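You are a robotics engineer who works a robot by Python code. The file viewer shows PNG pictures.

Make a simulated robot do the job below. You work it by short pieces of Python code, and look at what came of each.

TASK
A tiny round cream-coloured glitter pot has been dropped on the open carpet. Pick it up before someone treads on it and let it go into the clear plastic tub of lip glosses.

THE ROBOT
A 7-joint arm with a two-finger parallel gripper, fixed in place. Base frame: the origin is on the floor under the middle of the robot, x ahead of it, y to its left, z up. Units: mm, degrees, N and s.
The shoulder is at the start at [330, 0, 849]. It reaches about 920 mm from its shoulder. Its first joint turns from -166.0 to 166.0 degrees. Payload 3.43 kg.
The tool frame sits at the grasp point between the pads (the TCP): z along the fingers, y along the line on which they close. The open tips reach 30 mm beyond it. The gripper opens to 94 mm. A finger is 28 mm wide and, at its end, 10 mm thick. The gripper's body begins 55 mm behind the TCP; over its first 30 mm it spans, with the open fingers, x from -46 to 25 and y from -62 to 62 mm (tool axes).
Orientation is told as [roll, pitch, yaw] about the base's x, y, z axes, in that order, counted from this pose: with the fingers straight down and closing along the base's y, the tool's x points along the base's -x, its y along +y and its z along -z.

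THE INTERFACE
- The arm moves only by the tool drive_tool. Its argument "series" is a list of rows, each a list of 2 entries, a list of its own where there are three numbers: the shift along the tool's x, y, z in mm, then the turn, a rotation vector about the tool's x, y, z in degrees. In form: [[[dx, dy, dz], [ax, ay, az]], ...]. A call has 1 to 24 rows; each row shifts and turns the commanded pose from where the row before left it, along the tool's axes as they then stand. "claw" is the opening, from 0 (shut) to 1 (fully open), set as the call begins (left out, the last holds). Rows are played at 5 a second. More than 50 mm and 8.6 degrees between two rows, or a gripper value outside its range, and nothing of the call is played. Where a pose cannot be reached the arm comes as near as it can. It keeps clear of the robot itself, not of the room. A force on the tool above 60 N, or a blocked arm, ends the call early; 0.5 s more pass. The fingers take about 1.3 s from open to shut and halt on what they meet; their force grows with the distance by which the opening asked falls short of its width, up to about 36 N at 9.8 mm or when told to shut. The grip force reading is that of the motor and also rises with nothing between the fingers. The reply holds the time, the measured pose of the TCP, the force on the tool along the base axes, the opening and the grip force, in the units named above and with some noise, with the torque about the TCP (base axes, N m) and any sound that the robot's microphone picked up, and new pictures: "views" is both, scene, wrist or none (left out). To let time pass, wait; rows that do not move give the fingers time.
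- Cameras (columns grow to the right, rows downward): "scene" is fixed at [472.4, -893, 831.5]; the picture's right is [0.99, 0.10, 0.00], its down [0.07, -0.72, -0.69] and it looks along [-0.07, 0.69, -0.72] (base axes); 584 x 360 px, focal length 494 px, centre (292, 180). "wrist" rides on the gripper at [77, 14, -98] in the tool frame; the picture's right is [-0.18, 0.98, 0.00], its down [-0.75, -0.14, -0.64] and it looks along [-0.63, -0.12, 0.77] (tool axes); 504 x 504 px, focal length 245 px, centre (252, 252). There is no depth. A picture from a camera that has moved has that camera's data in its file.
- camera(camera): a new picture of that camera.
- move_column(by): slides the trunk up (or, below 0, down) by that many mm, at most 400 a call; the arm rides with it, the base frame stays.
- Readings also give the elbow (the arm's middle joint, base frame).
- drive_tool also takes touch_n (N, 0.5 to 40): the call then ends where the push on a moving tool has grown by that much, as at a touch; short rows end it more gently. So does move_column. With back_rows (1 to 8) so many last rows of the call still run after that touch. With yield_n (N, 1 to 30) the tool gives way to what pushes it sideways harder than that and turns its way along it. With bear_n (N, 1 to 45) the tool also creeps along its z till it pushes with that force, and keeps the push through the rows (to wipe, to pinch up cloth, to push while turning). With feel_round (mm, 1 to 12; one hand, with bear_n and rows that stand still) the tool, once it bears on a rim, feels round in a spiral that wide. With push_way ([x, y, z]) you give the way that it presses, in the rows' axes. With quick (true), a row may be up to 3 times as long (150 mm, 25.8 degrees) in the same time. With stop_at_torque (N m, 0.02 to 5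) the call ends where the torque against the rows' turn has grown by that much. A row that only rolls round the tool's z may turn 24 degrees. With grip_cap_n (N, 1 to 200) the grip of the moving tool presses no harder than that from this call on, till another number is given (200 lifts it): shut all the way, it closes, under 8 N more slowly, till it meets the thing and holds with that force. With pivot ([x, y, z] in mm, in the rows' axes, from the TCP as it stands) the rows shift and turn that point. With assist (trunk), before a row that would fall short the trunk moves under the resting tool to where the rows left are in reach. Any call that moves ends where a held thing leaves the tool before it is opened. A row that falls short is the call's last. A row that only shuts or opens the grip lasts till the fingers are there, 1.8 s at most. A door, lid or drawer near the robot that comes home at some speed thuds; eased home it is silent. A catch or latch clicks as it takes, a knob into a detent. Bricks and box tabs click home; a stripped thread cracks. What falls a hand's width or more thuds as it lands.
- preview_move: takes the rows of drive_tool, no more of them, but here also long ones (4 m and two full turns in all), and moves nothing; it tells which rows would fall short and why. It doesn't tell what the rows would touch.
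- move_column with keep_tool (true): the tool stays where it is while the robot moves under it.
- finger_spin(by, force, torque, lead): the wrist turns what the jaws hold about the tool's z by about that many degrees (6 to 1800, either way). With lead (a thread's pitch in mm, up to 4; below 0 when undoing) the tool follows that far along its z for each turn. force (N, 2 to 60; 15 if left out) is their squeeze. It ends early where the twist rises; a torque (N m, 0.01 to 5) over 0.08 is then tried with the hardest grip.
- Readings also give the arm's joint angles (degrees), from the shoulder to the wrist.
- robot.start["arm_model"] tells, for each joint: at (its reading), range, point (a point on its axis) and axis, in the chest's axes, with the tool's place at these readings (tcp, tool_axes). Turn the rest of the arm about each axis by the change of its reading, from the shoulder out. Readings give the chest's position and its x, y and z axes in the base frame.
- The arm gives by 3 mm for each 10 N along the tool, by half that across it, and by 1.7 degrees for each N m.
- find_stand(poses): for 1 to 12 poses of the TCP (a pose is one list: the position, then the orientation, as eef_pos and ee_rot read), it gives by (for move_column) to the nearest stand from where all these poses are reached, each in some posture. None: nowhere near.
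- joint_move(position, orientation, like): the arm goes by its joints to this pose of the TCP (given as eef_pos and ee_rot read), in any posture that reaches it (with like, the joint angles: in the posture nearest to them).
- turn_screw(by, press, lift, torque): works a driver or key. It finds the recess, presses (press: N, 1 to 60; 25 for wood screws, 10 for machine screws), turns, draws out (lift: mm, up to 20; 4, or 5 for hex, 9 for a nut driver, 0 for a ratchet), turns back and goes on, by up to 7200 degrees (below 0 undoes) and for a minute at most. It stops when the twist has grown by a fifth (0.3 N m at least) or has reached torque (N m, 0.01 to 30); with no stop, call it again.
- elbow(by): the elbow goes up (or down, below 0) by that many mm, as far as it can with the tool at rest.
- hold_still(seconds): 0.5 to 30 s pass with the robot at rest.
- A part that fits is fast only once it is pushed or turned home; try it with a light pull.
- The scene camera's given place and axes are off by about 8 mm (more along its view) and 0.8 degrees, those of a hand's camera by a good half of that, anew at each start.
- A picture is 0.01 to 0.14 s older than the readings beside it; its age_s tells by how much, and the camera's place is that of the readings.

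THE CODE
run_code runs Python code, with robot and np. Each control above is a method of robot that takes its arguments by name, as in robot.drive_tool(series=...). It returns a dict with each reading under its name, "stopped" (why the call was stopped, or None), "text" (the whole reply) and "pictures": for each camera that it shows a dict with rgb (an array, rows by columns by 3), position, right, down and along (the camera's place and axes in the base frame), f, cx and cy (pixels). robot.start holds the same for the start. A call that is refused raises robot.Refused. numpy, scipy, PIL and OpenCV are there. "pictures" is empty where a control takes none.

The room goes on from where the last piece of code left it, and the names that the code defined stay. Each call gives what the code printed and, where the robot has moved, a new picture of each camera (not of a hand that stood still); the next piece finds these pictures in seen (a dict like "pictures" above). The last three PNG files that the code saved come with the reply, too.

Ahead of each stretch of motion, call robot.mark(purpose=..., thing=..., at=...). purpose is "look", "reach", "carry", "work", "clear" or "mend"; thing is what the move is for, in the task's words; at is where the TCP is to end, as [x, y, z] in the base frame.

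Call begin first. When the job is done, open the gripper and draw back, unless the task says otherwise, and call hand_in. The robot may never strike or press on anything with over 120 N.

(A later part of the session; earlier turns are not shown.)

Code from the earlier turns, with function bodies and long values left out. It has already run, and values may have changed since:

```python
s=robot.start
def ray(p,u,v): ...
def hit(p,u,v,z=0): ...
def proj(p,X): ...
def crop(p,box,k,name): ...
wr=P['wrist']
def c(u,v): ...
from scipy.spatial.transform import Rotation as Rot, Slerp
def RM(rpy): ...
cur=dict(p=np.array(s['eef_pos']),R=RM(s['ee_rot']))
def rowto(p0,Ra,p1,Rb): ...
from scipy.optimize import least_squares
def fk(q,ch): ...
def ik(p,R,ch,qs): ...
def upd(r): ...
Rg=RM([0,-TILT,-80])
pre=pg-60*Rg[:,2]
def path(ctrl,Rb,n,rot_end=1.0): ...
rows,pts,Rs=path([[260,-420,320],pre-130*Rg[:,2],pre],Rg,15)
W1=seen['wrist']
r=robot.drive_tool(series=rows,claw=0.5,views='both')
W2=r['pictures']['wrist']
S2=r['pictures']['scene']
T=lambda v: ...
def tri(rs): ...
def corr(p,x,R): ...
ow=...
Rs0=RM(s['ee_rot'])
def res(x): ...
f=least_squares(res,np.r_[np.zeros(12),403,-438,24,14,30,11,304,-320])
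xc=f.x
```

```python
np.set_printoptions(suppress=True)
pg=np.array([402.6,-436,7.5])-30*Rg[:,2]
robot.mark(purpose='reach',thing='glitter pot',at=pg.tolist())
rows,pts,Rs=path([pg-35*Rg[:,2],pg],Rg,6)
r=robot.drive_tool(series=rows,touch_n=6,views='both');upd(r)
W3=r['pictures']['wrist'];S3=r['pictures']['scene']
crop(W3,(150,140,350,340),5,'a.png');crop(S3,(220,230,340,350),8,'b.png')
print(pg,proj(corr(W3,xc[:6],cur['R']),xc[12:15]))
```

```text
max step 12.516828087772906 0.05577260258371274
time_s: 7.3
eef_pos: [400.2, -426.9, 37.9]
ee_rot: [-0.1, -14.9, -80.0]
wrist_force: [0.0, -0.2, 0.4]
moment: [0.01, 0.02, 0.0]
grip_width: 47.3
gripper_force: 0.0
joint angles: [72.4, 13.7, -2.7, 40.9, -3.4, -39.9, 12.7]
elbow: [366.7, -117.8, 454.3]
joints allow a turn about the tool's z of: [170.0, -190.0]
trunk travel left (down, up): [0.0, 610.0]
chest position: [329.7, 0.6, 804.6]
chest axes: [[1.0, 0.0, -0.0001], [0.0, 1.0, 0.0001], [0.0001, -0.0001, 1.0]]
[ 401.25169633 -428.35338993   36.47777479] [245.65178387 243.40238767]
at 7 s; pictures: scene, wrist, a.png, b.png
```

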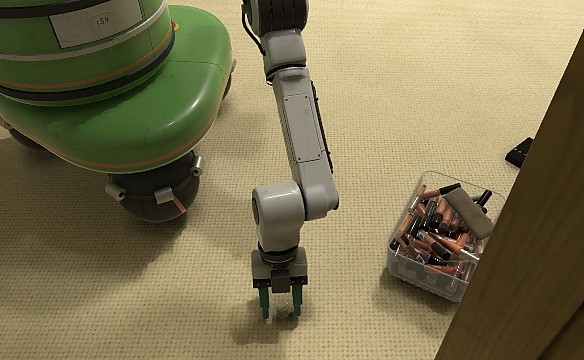

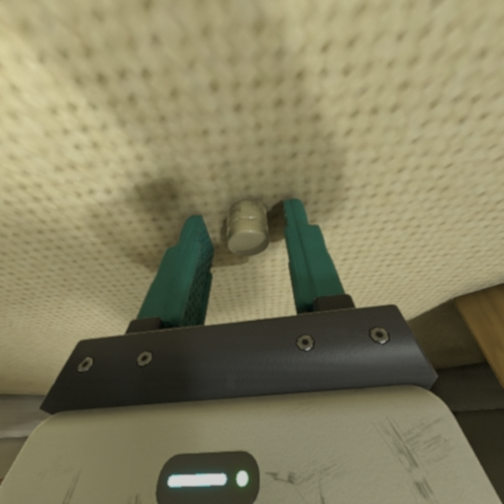

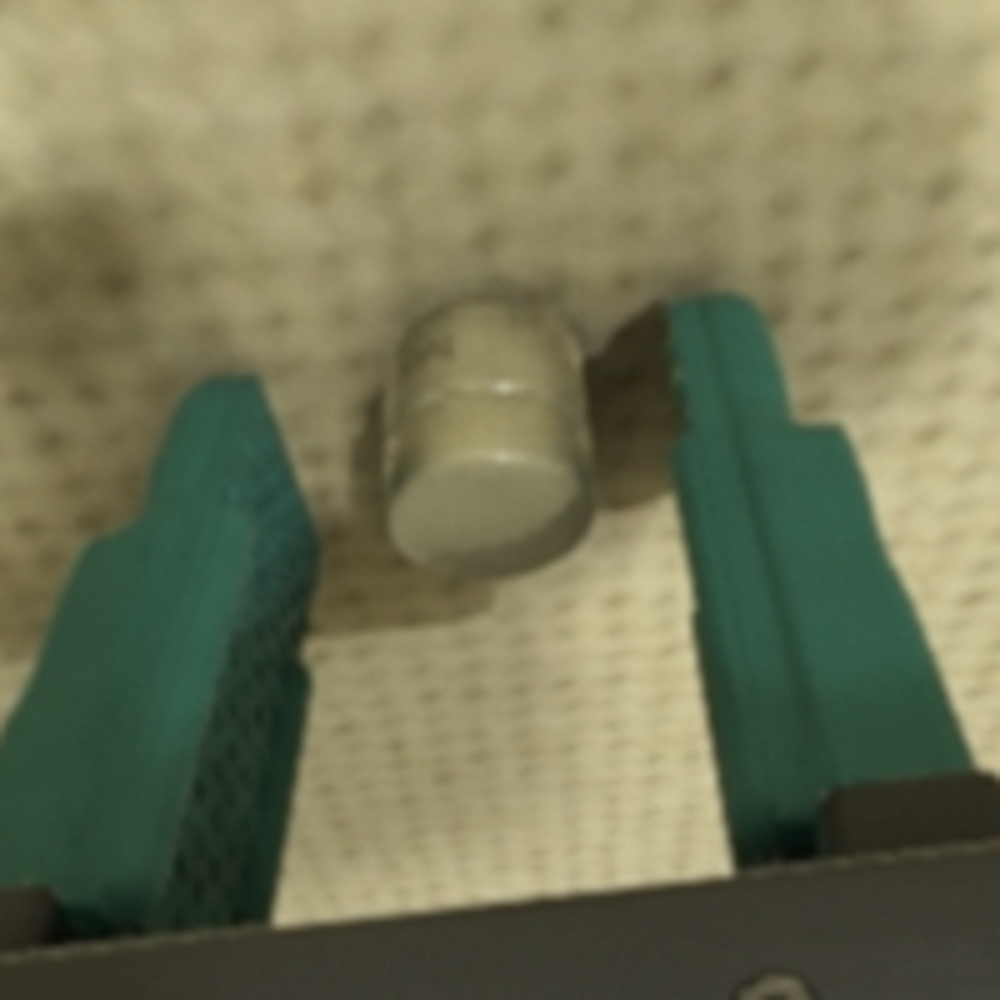

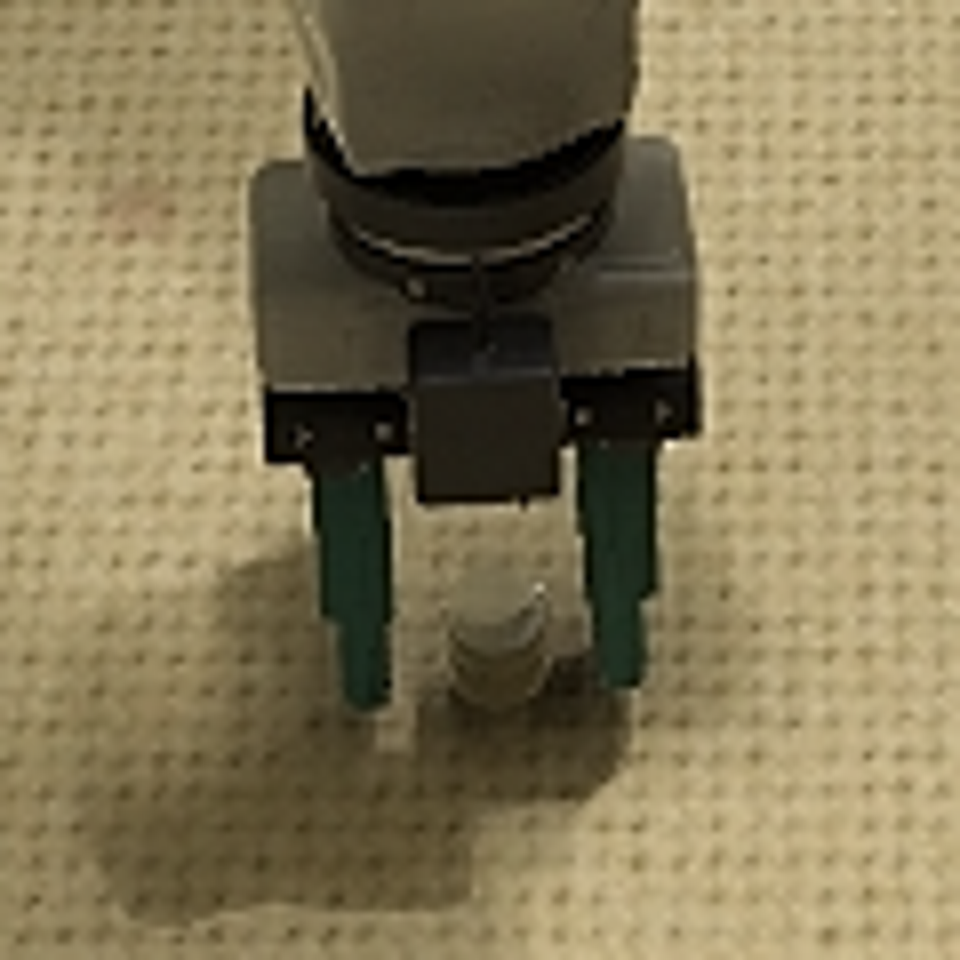

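```python
Z=[[0,0,0],[0,0,0]]
robot.mark(purpose='reach',thing='glitter pot',at=cur['p'].tolist())
r=robot.drive_tool(series=[Z],claw=0,grip_cap_n=12,views='both');upd(r)
W4=r['pictures']['wrist'];crop(W4,(150,140,350,340),5,'a.png')
ims=[np.asarray(robot.camera(camera='scene')['pictures']['scene']['rgb'],float) for _ in range(4)]
SC=corr(S2,xc[6:12],np.eye(3));SC['rgb']=np.mean(ims,0)
crop(SC,(380,160,515,310),8,'b.png')
for z in (70,80,90,100):
    print(z,[hit(SC,*c(*uv),z).round().tolist() for uv in ((105,570),(335,125),(800,280),(590,795),(150,630),(300,160),(400,135))])
print([hit(SC,*c(*uv),0).round().tolist() for uv in ((150,760),(500,910))])
w0=corr(wr,xc[:6],Rs0);print(hit(w0,200+600/6,190+632/6,0),hit(w0,200+870/6,190+668/6,0))
```

```text
time_s: 9.6
eef_pos: [400.2, -427.1, 37.7]
ee_rot: [0.2, -15.0, -80.1]
wrist_force: [0.8, 0.0, 0.9]
mean force: [0.03, -0.11, 0.32]
moment: [0.0, 0.02, -0.01]
grip_width: 23.6
gripper_force: 9.7
joint angles: [72.4, 13.8, -2.5, 40.9, -2.9, -39.9, 12.1]
elbow: [366.7, -117.8, 454.3]
joints allow a turn about the tool's z of: [170.0, -190.0]
trunk travel left (down, up): [0.0, 610.0]
chest position: [329.7, 0.6, 804.6]
chest axes: [[1.0, 0.0, -0.0001], [0.0, 1.0, 0.0], [0.0001, 0.0, 1.0]]
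70 [[592.0, -311.0, 70.0], [682.0, -102.0, 70.0], [835.0, -164.0, 70.0], [732.0, -381.0, 70.0], [605.0, -333.0, 70.0], [668.0, -121.0, 70.0], [705.0, -105.0, 70.0]]
80 [[590.0, -319.0, 80.0], [679.0, -112.0, 80.0], [830.0, -173.0, 80.0], [729.0, -387.0, 80.0], [603.0, -340.0, 80.0], [665.0, -131.0, 80.0], [702.0, -115.0, 80.0]]
90 [[589.0, -326.0, 90.0], [677.0, -122.0, 90.0], [825.0, -183.0, 90.0], [725.0, -394.0, 90.0], [601.0, -348.0, 90.0], [663.0, -141.0, 90.0], [699.0, -125.0, 90.0]]
100 [[587.0, -334.0, 100.0], [674.0, -133.0, 100.0], [821.0, -192.0, 100.0], [722.0, -401.0, 100.0], [600.0, -355.0, 100.0], [660.0, -151.0, 100.0], [696.0, -136.0, 100.0]]
[[615.0, -334.0, 0.0], [722.0, -379.0, 0.0]]
[ 607.12201944 -304.97908491    0.        ] [ 659.12432096 -174.86357671    0.        ]
at 10 s; pictures: scene, wrist, a.png, b.png
```

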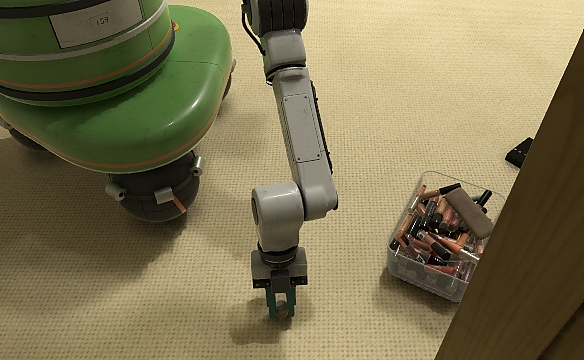

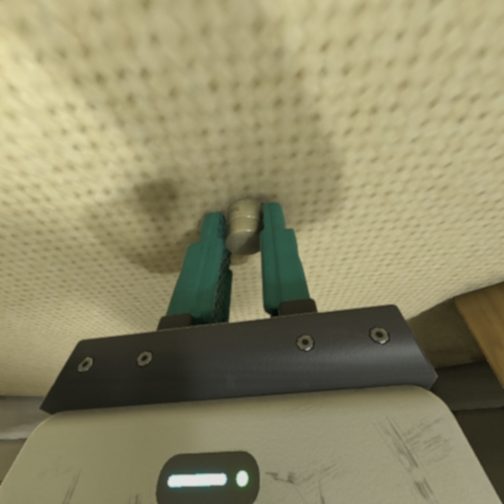

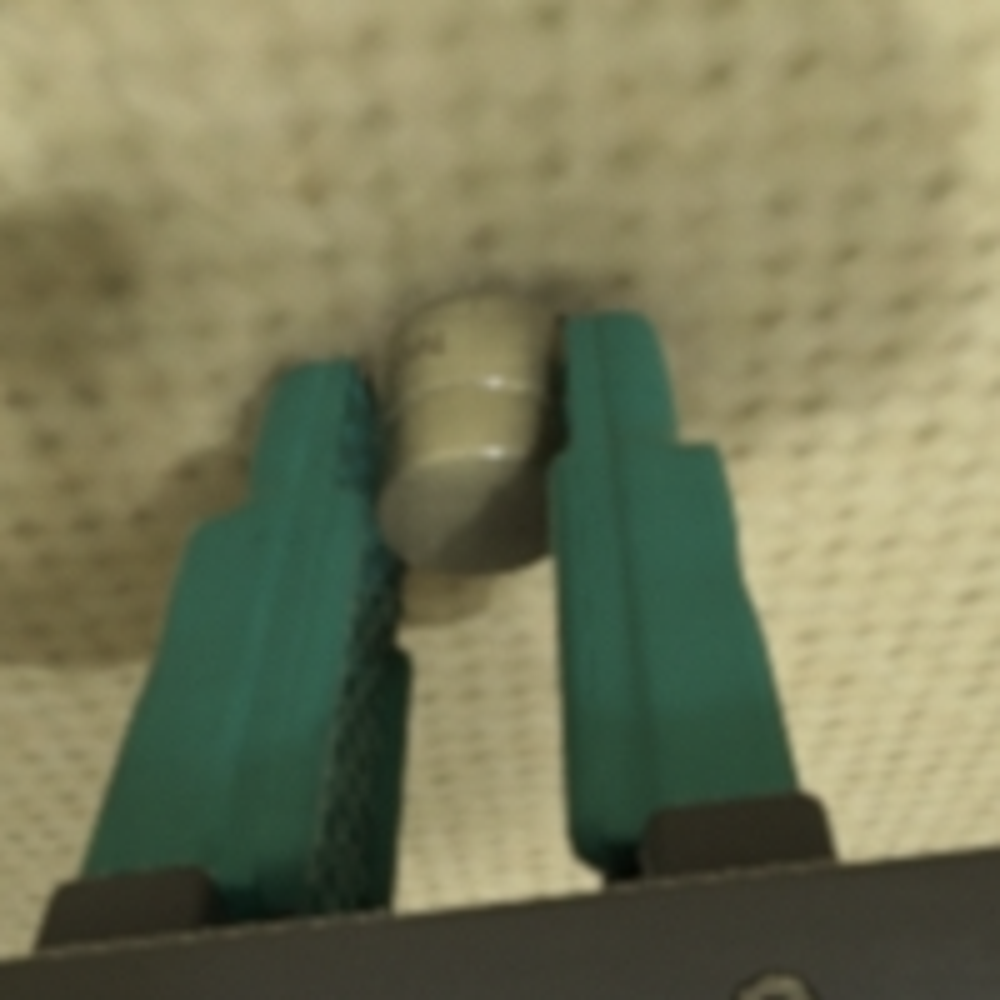

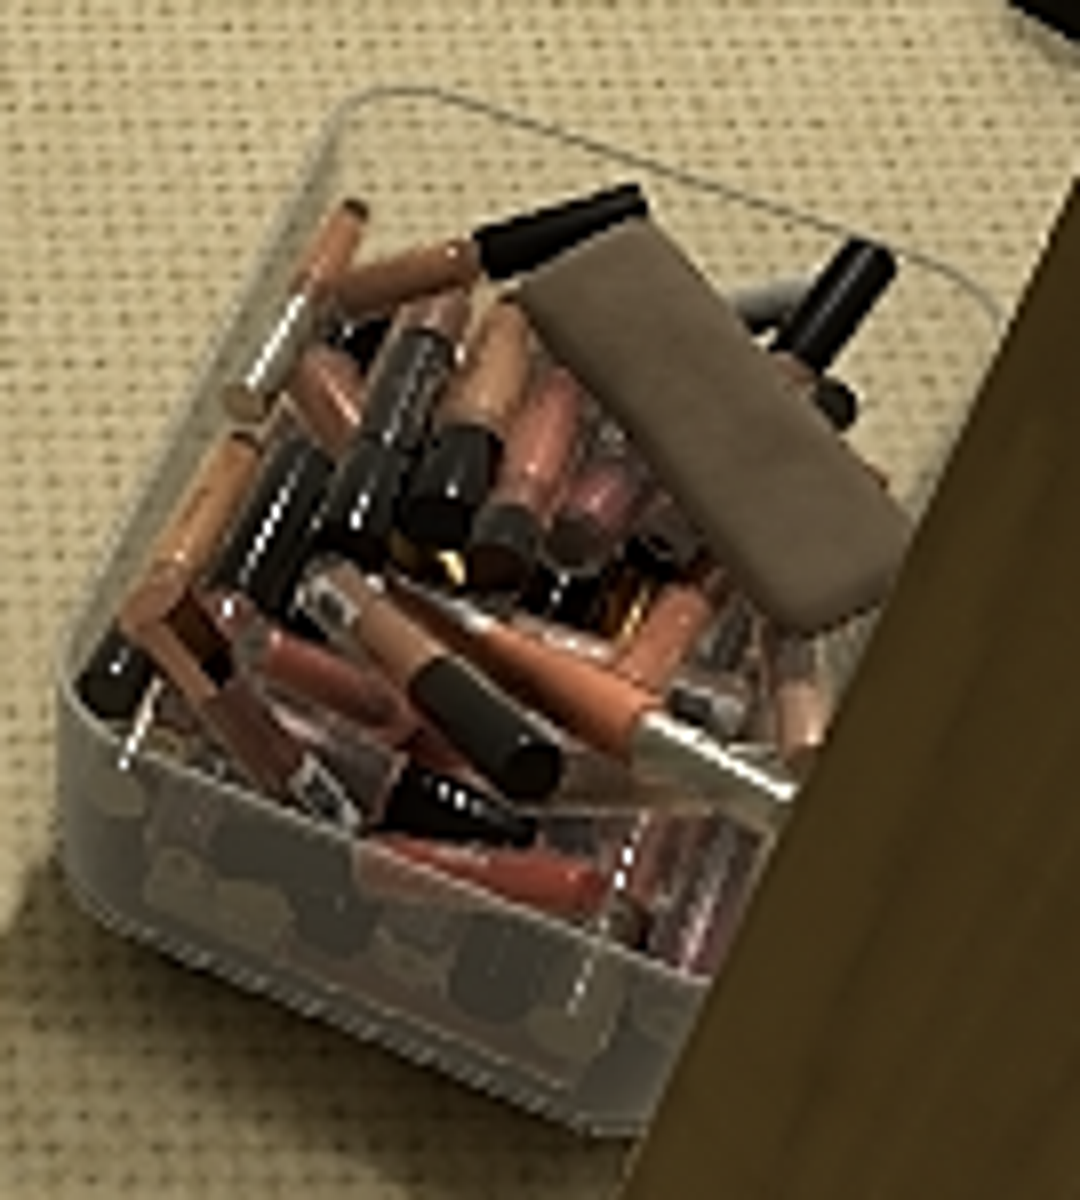

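```python
potT=cur['R'].T@(np.array([402.3,-434,0])-cur['p']);print('pot bottom in tool',potT)
print([hit(SC,450,235,z).round() for z in (40,55,70)])
Rt=RM([0,-15,-30]);pa=np.array([695,-265,185.])
rows,pts,Rs=path([cur['p']+[0,10,150],[570,-320,245],pa],Rt,15);print(pts.round())
pv=robot.preview_move(series=rows)['text'];print(pv)
if 'every row' in pv:
    robot.mark(purpose='carry',thing='glitter pot',at=pa.tolist())
    r=robot.drive_tool(series=rows,views='both');upd(r)
    W5=corr(r['pictures']['wrist'],xc[:6],cur['R']);crop(W5,(90,50,410,330),4,'a.png')
```

```text
pot bottom in tool [ 2.84308588  0.74883279 38.27095651]
[array([ 722., -251.,   40.]), array([ 717., -263.,   55.]), array([ 713., -276.,   70.])]
max step 38.52076688476397 4.499182423839215
[[ 400. -427.   38.]
 [ 401. -426.   50.]
 [ 403. -424.   69.]
 [ 409. -419.   93.]
 [ 421. -411.  119.]
 [ 439. -399.  145.]
 [ 463. -384.  168.]
 [ 492. -368.  186.]
 [ 524. -350.  199.]
 [ 557. -333.  206.]
 [ 589. -316.  208.]
 [ 619. -301.  207.]
 [ 646. -288.  202.]
 [ 668. -277.  196.]
 [ 685. -270.  190.]
 [ 695. -265.  185.]]
every row is in reach
time_s: 12.1
eef_pos: [569.0, -324.7, 206.3]
ee_rot: [0.1, -15.1, -46.8]
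wrist_force: [0.1, -0.9, 1.3]
moment: [0.0, -0.01, 0.02]
grip_width: 11.0
gripper_force: 0.1
joint angles: [57.8, -3.5, -12.8, 95.1, -1.2, -76.5, 1.8]
elbow: [341.5, -8.4, 435.6]
joints allow a turn about the tool's z of: [170.0, -170.0]
trunk travel left (down, up): [0.0, 610.0]
chest position: [329.7, 0.6, 804.5]
chest axes: [[1.0, 0.0, -0.0001], [0.0, 1.0, 0.0], [0.0001, 0.0, 1.0]]
heard: thud
stopped in row 10: the held thing left the tool; the commanded pose is now the measured one
at 12 s; pictures: scene, wrist, a.png
```

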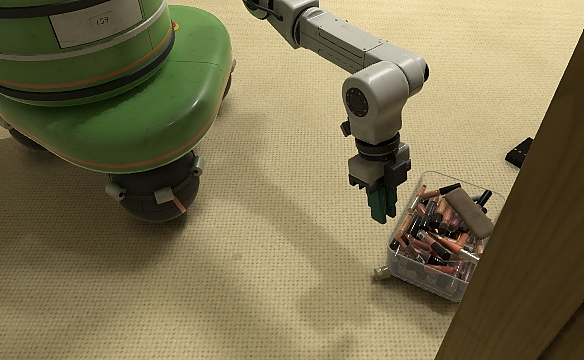

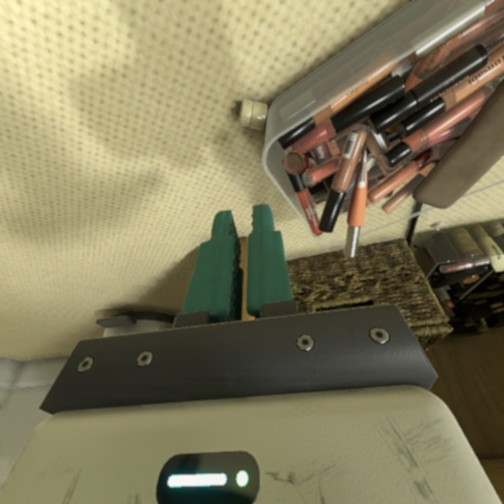

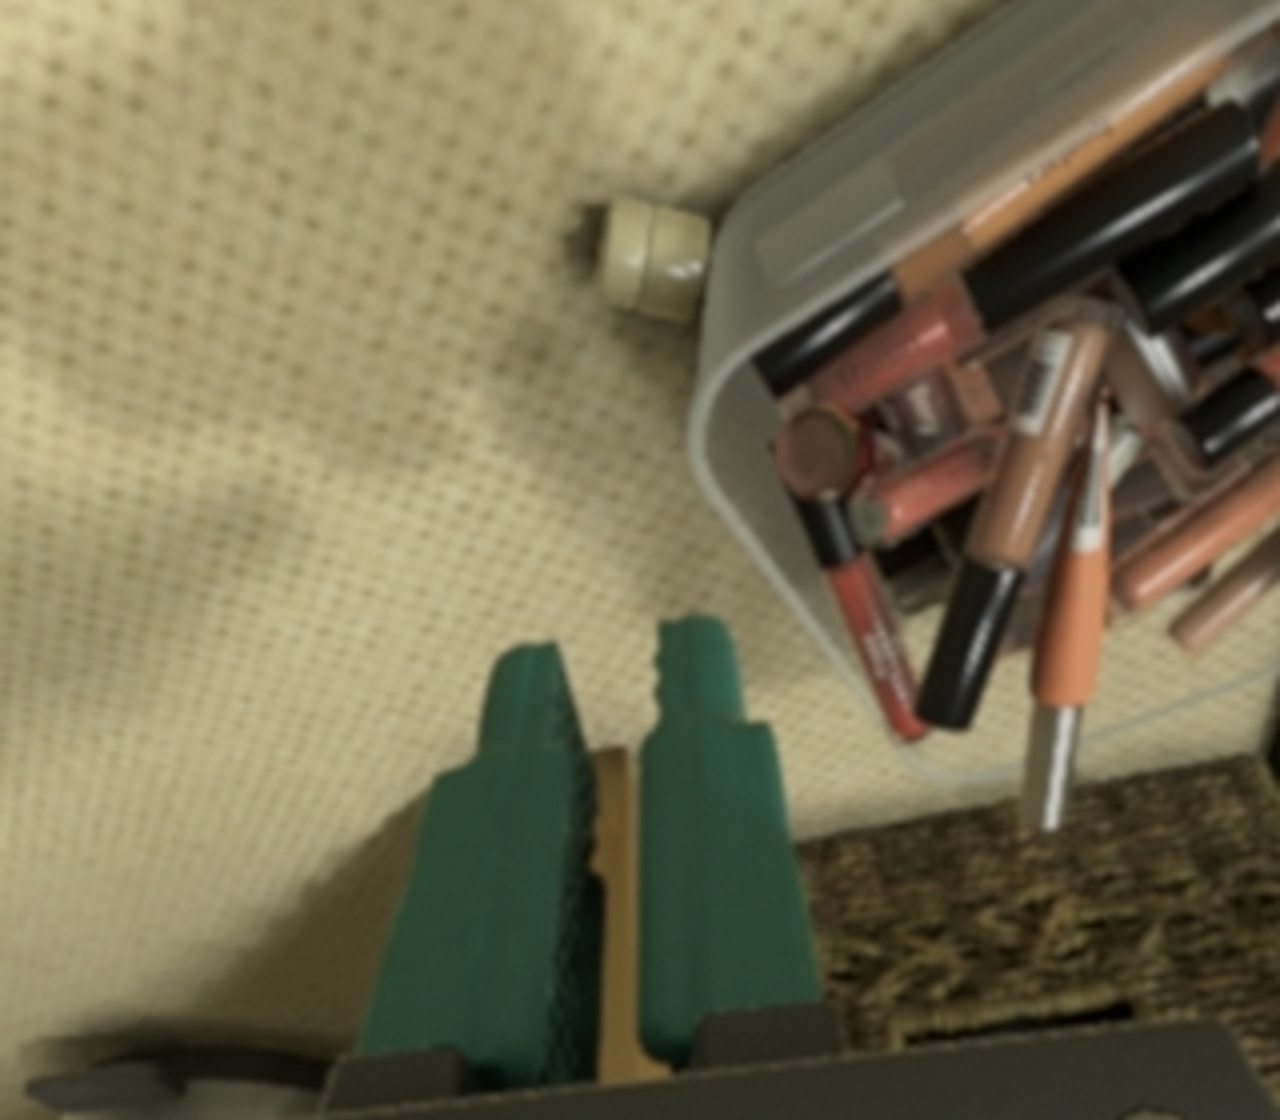

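```python
def avg(cam,n=5):
    rs=[robot.camera(camera=cam) for _ in range(n)]
    p=dict(rs[-1]['pictures'][cam]);p['rgb']=np.mean([np.asarray(x['pictures'][cam]['rgb'],float) for x in rs],0);print(rs[-1]['text'])
    return corr(p,xc[:6],cur['R']) if cam=='wrist' else corr(p,xc[6:12],np.eye(3))
W6=avg('wrist');S6=avg('scene')
crop(W6,(215,75,315,175),10,'a.png');crop(S6,(350,170,440,300),8,'b.png')
g=dict(W6);g['rgb']=255*(W6['rgb']/255)**0.6;crop(g,(175,195,305,330),8,'c.png')
for z in (30,20,10,0,-10,-20,-40):
    print(z,[proj(W6,T((x,y,z))).round(1).tolist() for x,y in((13,-5.5),(13,5.5),(-13,-5.5))])
```

```text
taken
taken
30 [[233.6, 207.6], [252.6, 204.4], [243.1, 243.3]]
20 [[232.4, 216.8], [252.5, 213.5], [242.6, 253.3]]
10 [[231.2, 227.2], [252.5, 223.8], [242.1, 264.5]]
0 [[229.7, 239.0], [252.5, 235.5], [241.4, 277.0]]
-10 [[228.1, 252.4], [252.4, 248.8], [240.7, 291.0]]
-20 [[226.2, 267.9], [252.4, 264.2], [239.9, 306.9]]
-40 [[221.3, 307.2], [252.3, 303.5], [237.9, 345.9]]
at 12 s; pictures: a.png, b.png, c.png
```

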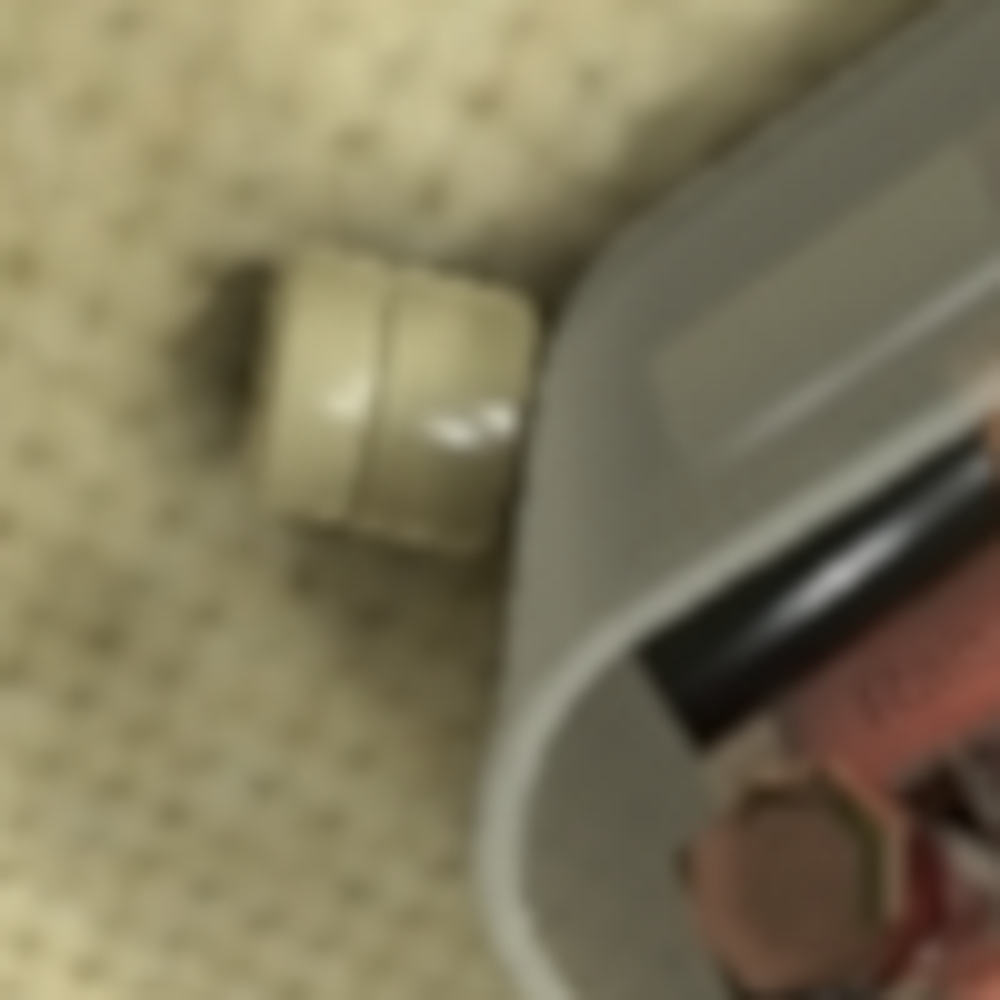

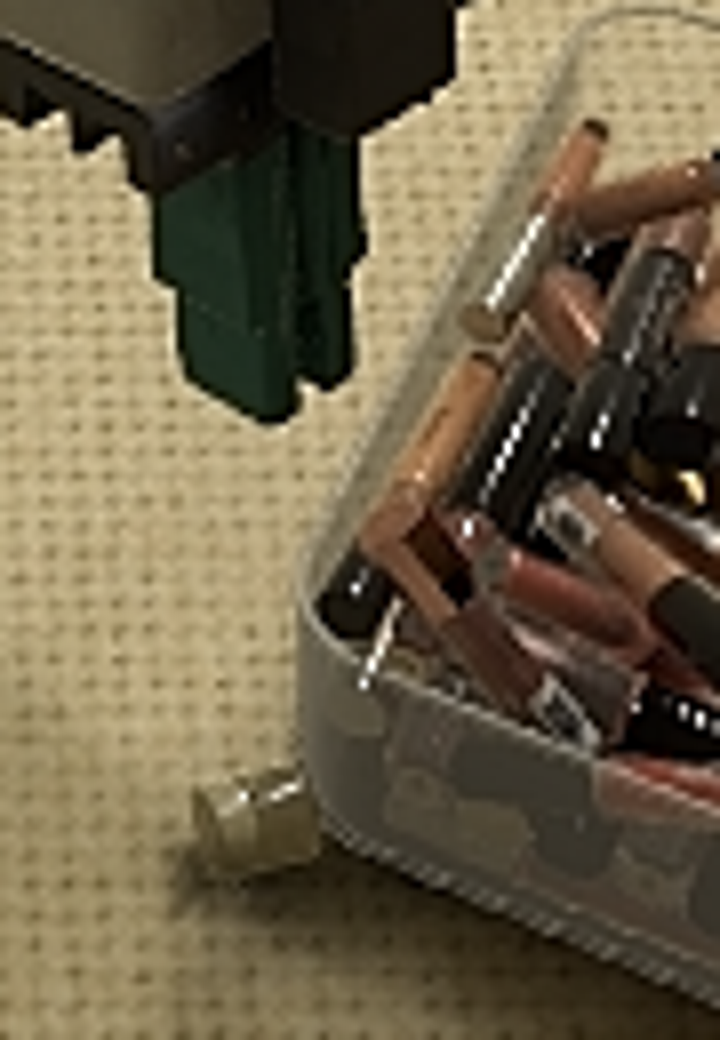

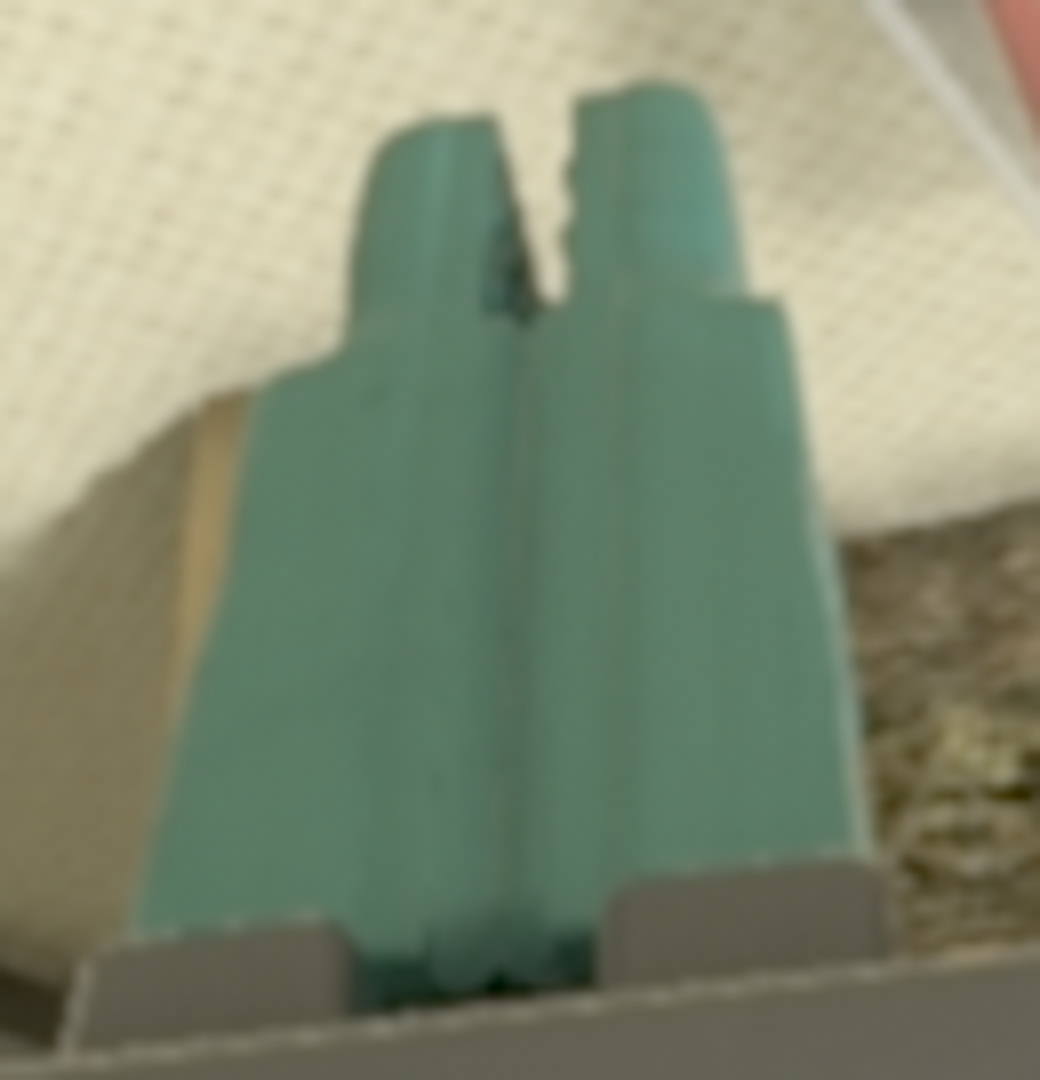

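```python
W7=avg('wrist');S7=avg('scene')
print(np.abs(W7['rgb']-W6['rgb'])[90:140,230:280].max())
Xp,e=tri([ray(W7,254.3,115.2),ray(S7,350+256/8,170+824/8)]);print(Xp,e)
for z in (11,12):
    print(hit(W7,254.3,115.2,z),hit(S7,350+256/8,170+824/8,z))
cs=[hit(W7,215+u/10,75+v/10,11.5) for u,v in((290,245),(540,295),(490,558),(250,510))];print(np.round(cs,1))
d=cs[1]-cs[0]+cs[2]-cs[3];print('az',np.degrees(np.arctan2(d[1],d[0])),np.linalg.norm(d)/2)
o,a=ray(W7,215+39,75+26.2);o,b=ray(W7,215+35,75+52.8);print('dia',np.arccos(a@b)*np.linalg.norm(Xp-o))
crop(W7,(230,0,504,274),4,'a.png');crop(S7,(365,160,515,310),8,'b.png');crop(W7,(175,195,305,330),8,'c.png')
```

```text
taken
taken
6.400000000000006
[ 590.2588331  -335.31069841   12.39127481] [np.float64(2.5151799093262555), np.float64(2.5151799093263745)]
[ 593.27397279 -335.66474368   11.        ] [ 587.95671418 -335.14018015   11.        ]
[ 592.97222075 -335.30074713   12.        ] [ 587.81392256 -335.81731833   12.        ]
[[ 576.2 -328.3   11.5]
 [ 600.1 -319.    11.5]
 [ 611.3 -343.8   11.5]
 [ 586.1 -352.9   11.5]]
az 20.612981967420698 26.264647549577205
dia 24.400789913243187
at 12 s; pictures: a.png, b.png, c.png
```

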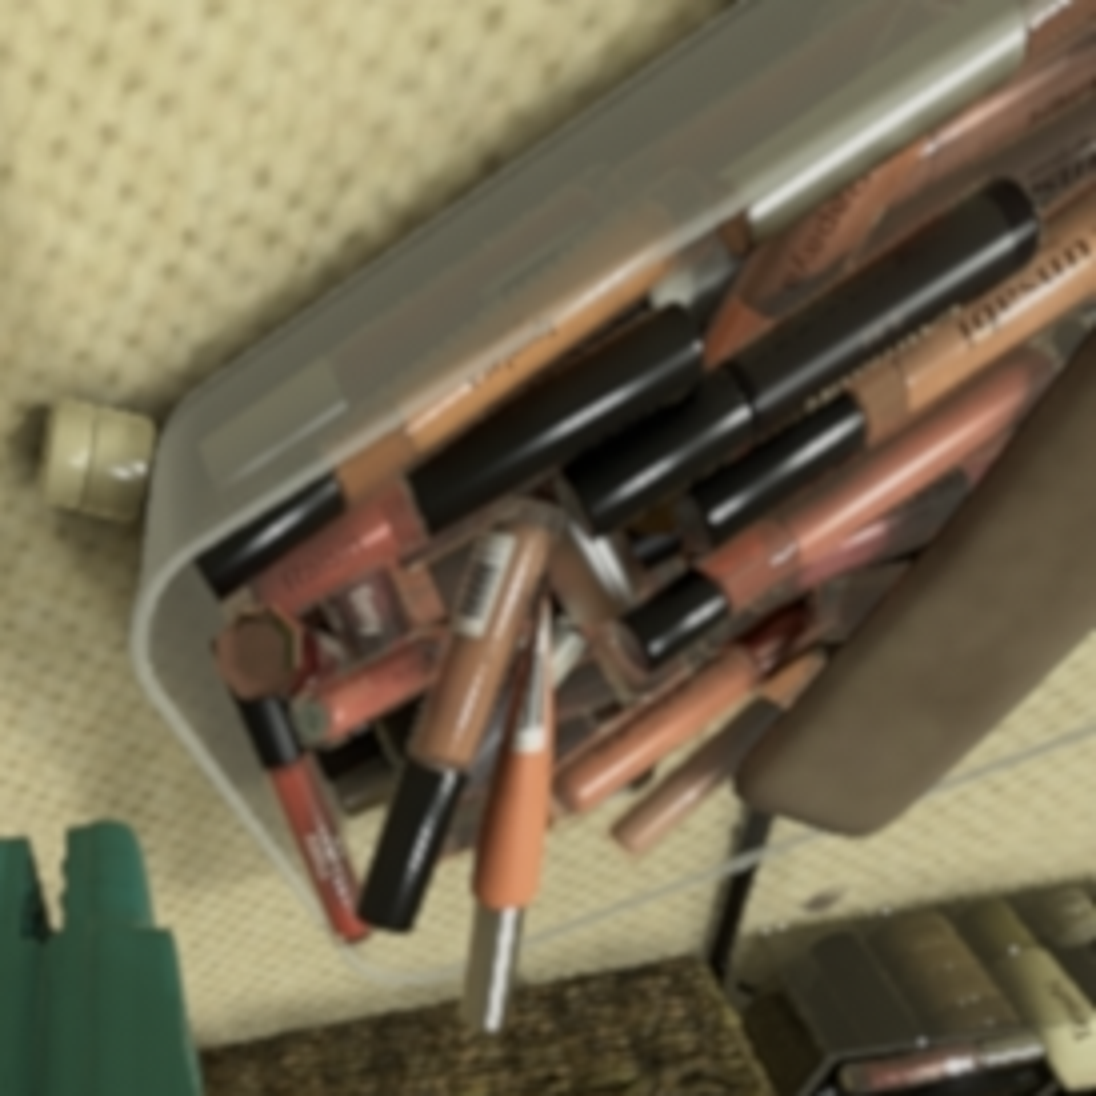

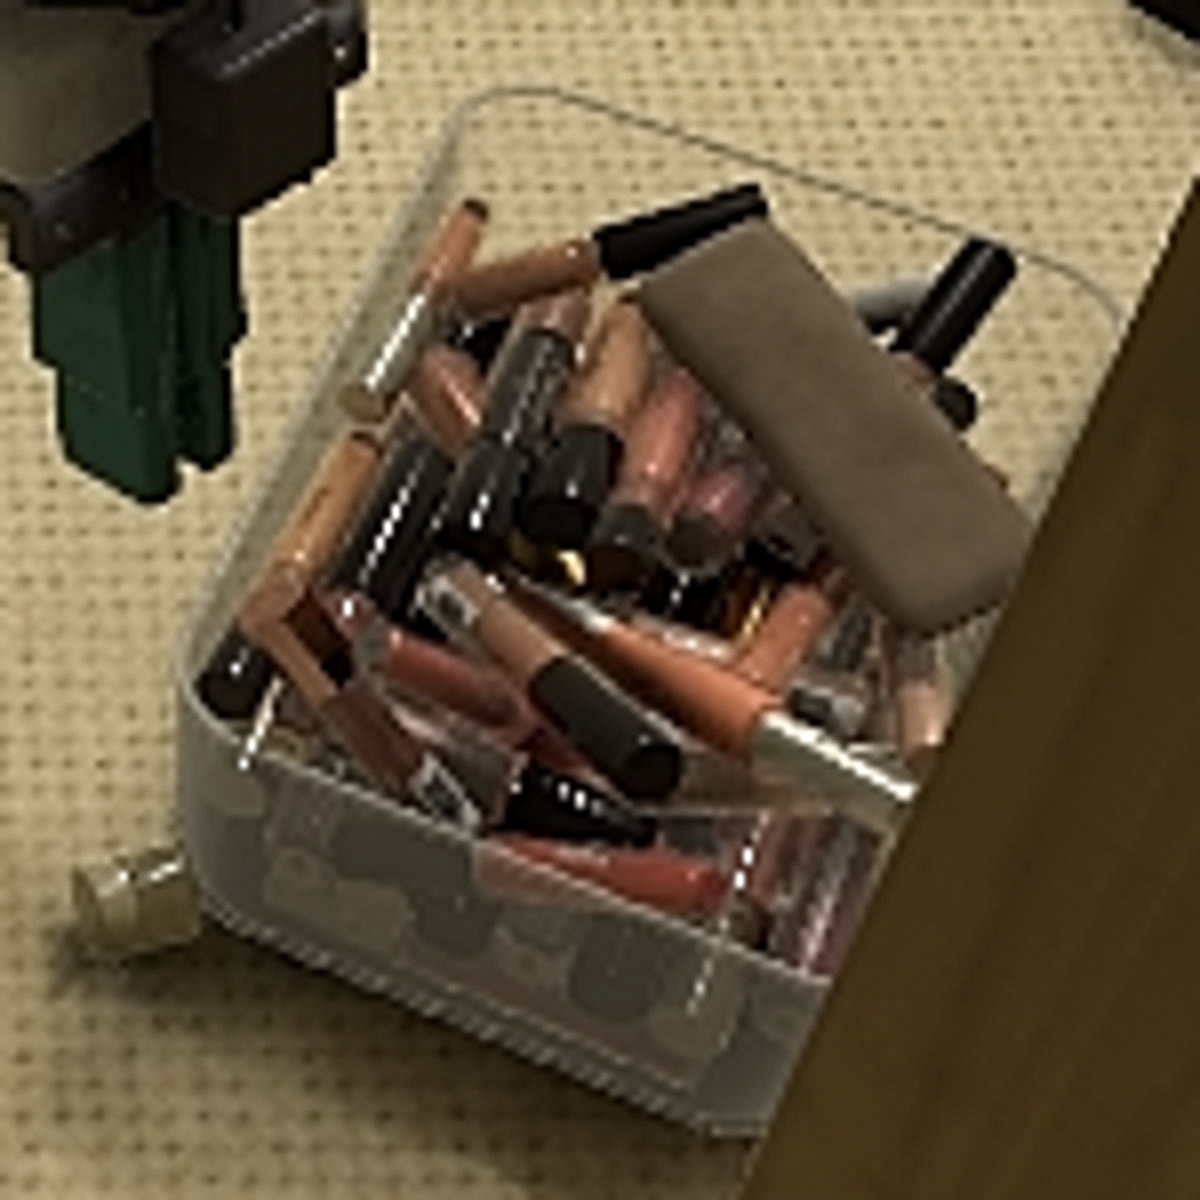

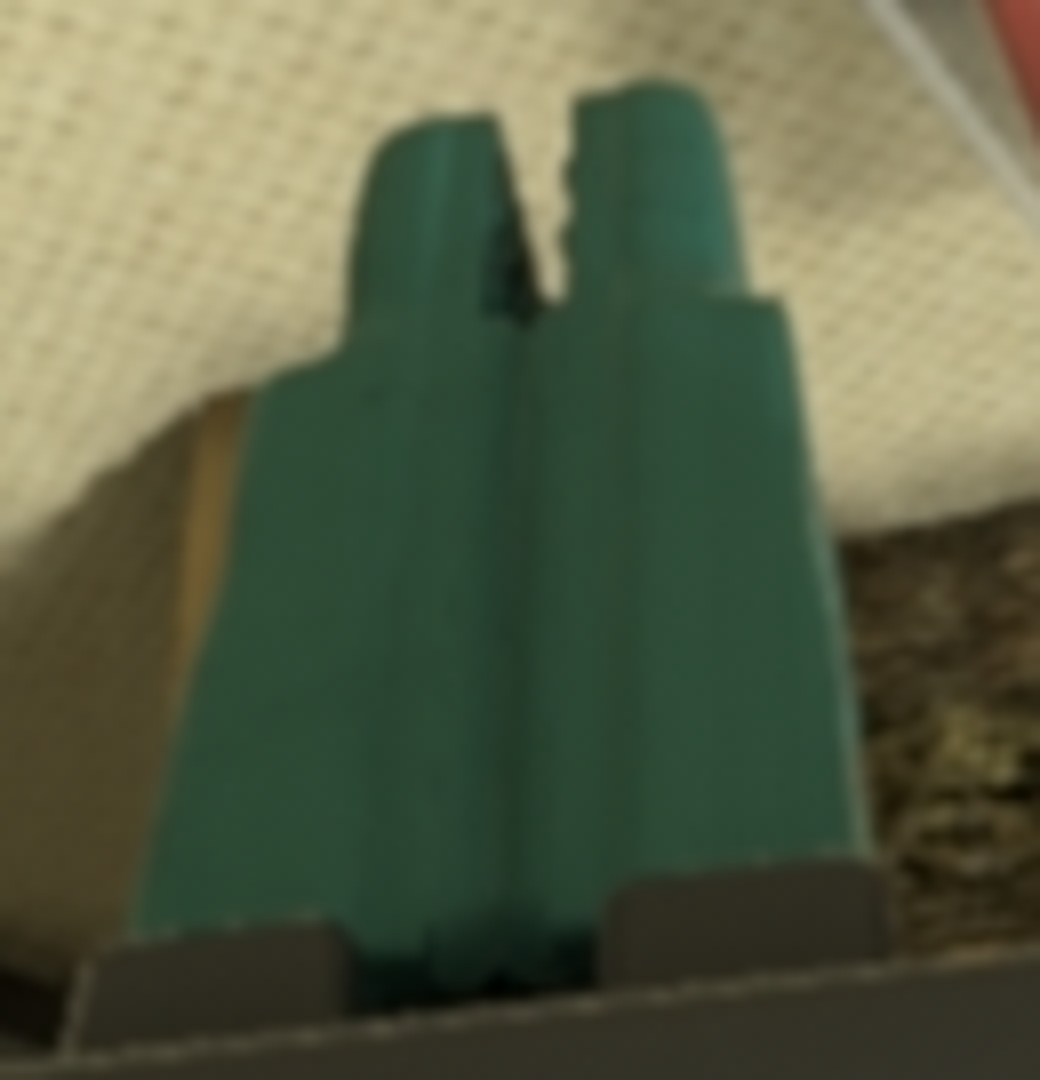

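```python
wa=lambda u,v:(230+u/4,v/4); sb=lambda u,v:(365+u/8,160+v/8)
rimW=[(133,640),(140,600),(170,555),(250,505),(450,385),(700,228),(145,690),(220,788),(300,893),(350,962),(400,987),(530,947),(750,859),(1090,734)]
rimS=[(178,660),(185,705),(230,755),(450,840),(650,915),(810,985),(195,600),(440,120),(480,90),(530,86),(700,143),(900,213),(1060,263),(1117,313)]
baseW=[(175,405),(300,320),(500,175),(720,10),(158,440)];baseS=[(205,912),(260,950),(500,1050),(700,1130),(750,1135)]
def sd(X,cx,cy,az,L,W,r):
    X=np.atleast_2d(X);a=np.radians(az);d=X[:,:2]-[cx,cy]
    q=np.abs(np.c_[d@[np.cos(a),np.sin(a)],d@[-np.sin(a),np.cos(a)]])-np.c_[np.broadcast_to(L-r,len(X)),np.broadcast_to(W-r,len(X))]
    return np.linalg.norm(np.maximum(q,0),axis=1)+np.minimum(q.max(1),0)-r
def rs(x):
    h=x[6]
    A=[hit(W7,*wa(*u),h) for u in rimW]+[hit(S7,*sb(*u),h)+[x[9],x[10],0] for u in rimS]
    B=[hit(W7,*wa(*u),2) for u in baseW]+[hit(S7,*sb(*u),2)+[x[9],x[10],0] for u in baseS]
    return np.r_[sd(A,*x[:6]),sd(B,x[0],x[1],x[2],x[3]-x[7],x[4]-x[7],x[8]),x[9]-5,x[10]-0]
f=least_squares(rs,[705,-265,67,120,90,25,90,10,20,4,0]);tb=f.x;print(tb.round(1),f.fun.round(1))
for n,a,b in (('hex',(258,655),(270,605)),('blackcap',(388,922),(655,770)),('orange/silver',(498,905),(765,735)),('palette corner',(745,785),(925,630)),('red end',(352,930),(720,890)),('black cap2',(640,650),(620,565)),('barcode end',(530,520),(440,575)),('orange2 end',(570,795),(745,680))):
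    print(n,tri([ray(W7,*wa(*a)),ray(S7,*sb(*b))]))
def tubd(X):
    X=np.atleast_2d(X);t=1-np.clip(X[:,2]/tb[6],0,1)
    dh=sd(X,tb[0],tb[1],tb[2],tb[3]-tb[7]*t,tb[4]-tb[7]*t,tb[5]+(tb[8]-tb[5])*t);dz=X[:,2]-tb[6]
    return np.where(dz>0,np.hypot(np.maximum(dh,0),dz),dh)
print(tubd([593,-335.5,12]),tubd([593,-335.5,tb[6]]))
```

```text
[ 712.6 -258.1   67.2  120.6   87.6   23.4   88.9   12.3   17.4    5.3
    0. ] [-1.1 -0.1  1.5  1.  -0.8 -1.5 -0.6 -0.5 -0.3  0.5  1.1  0.5 -1.5  0.6
 -1.1 -0.4  1.9  0.6 -1.1  0.1  0.9  0.5  0.2  0.4 -0.3 -1.   0.8  0.
  1.3 -0.6 -0.7  0.1  1.  -1.   1.   0.5 -0.9 -0.7  0.3  0. ]
hex (array([ 609.15245431, -315.04523496,  107.8274288 ]), [np.float64(2.2427226633903694), np.float64(2.2427226633906505)])
blackcap (array([ 689.59116776, -356.58446709,  112.06430308]), [np.float64(1.6242948833793205), np.float64(1.6242948833795126)])
orange/silver (array([ 716.54524299, -340.71020407,  106.66748505]), [np.float64(1.4265492728953808), np.float64(1.426549272895394)])
palette corner (array([ 765.50072934, -288.97449905,   82.71578021]), [np.float64(0.5490597625010524), np.float64(0.5490597625009264)])
red end (array([ 703.56050408, -376.49376133,   95.15671626]), [np.float64(0.05224207919977258), np.float64(0.05224207920001955)])
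black cap2 (array([ 695.75173004, -278.72654859,   87.28320302]), [np.float64(1.6386006135724616), np.float64(1.6386006135725069)])
barcode end (array([ 656.75762317, -275.12988186,   74.66681513]), [np.float64(2.4283933222807508), np.float64(2.4283933222807015)])
orange2 end (array([ 719.17289583, -313.01207915,   89.47847366]), [np.float64(0.6239767560067707), np.float64(0.6239767560066631)])
[15.57098108] [2.68387032]
at 12 s; pictures: none, as the robot has not moved
```

```python
def gam(p,g=0.5):
    q=dict(p);q['rgb']=255*(np.asarray(p['rgb'],float)/255)**g;return q
m=dict(wr);m['rgb']=np.clip((np.asarray(wr['rgb'],float)+np.asarray(W1['rgb'],float))/2*2.6,0,255)
crop(m,(80,180,420,340),5,'a.png')
m=dict(W4);m['rgb']=np.clip(np.asarray(W4['rgb'],float)*1.6,0,255);crop(m,(190,185,305,290),10,'b.png')
m=dict(W3);m['rgb']=np.clip(np.asarray(W3['rgb'],float)*1.6,0,255);crop(m,(190,185,305,290),10,'c.png')
```

```text
at 12 s; pictures: a.png, b.png, c.png
```

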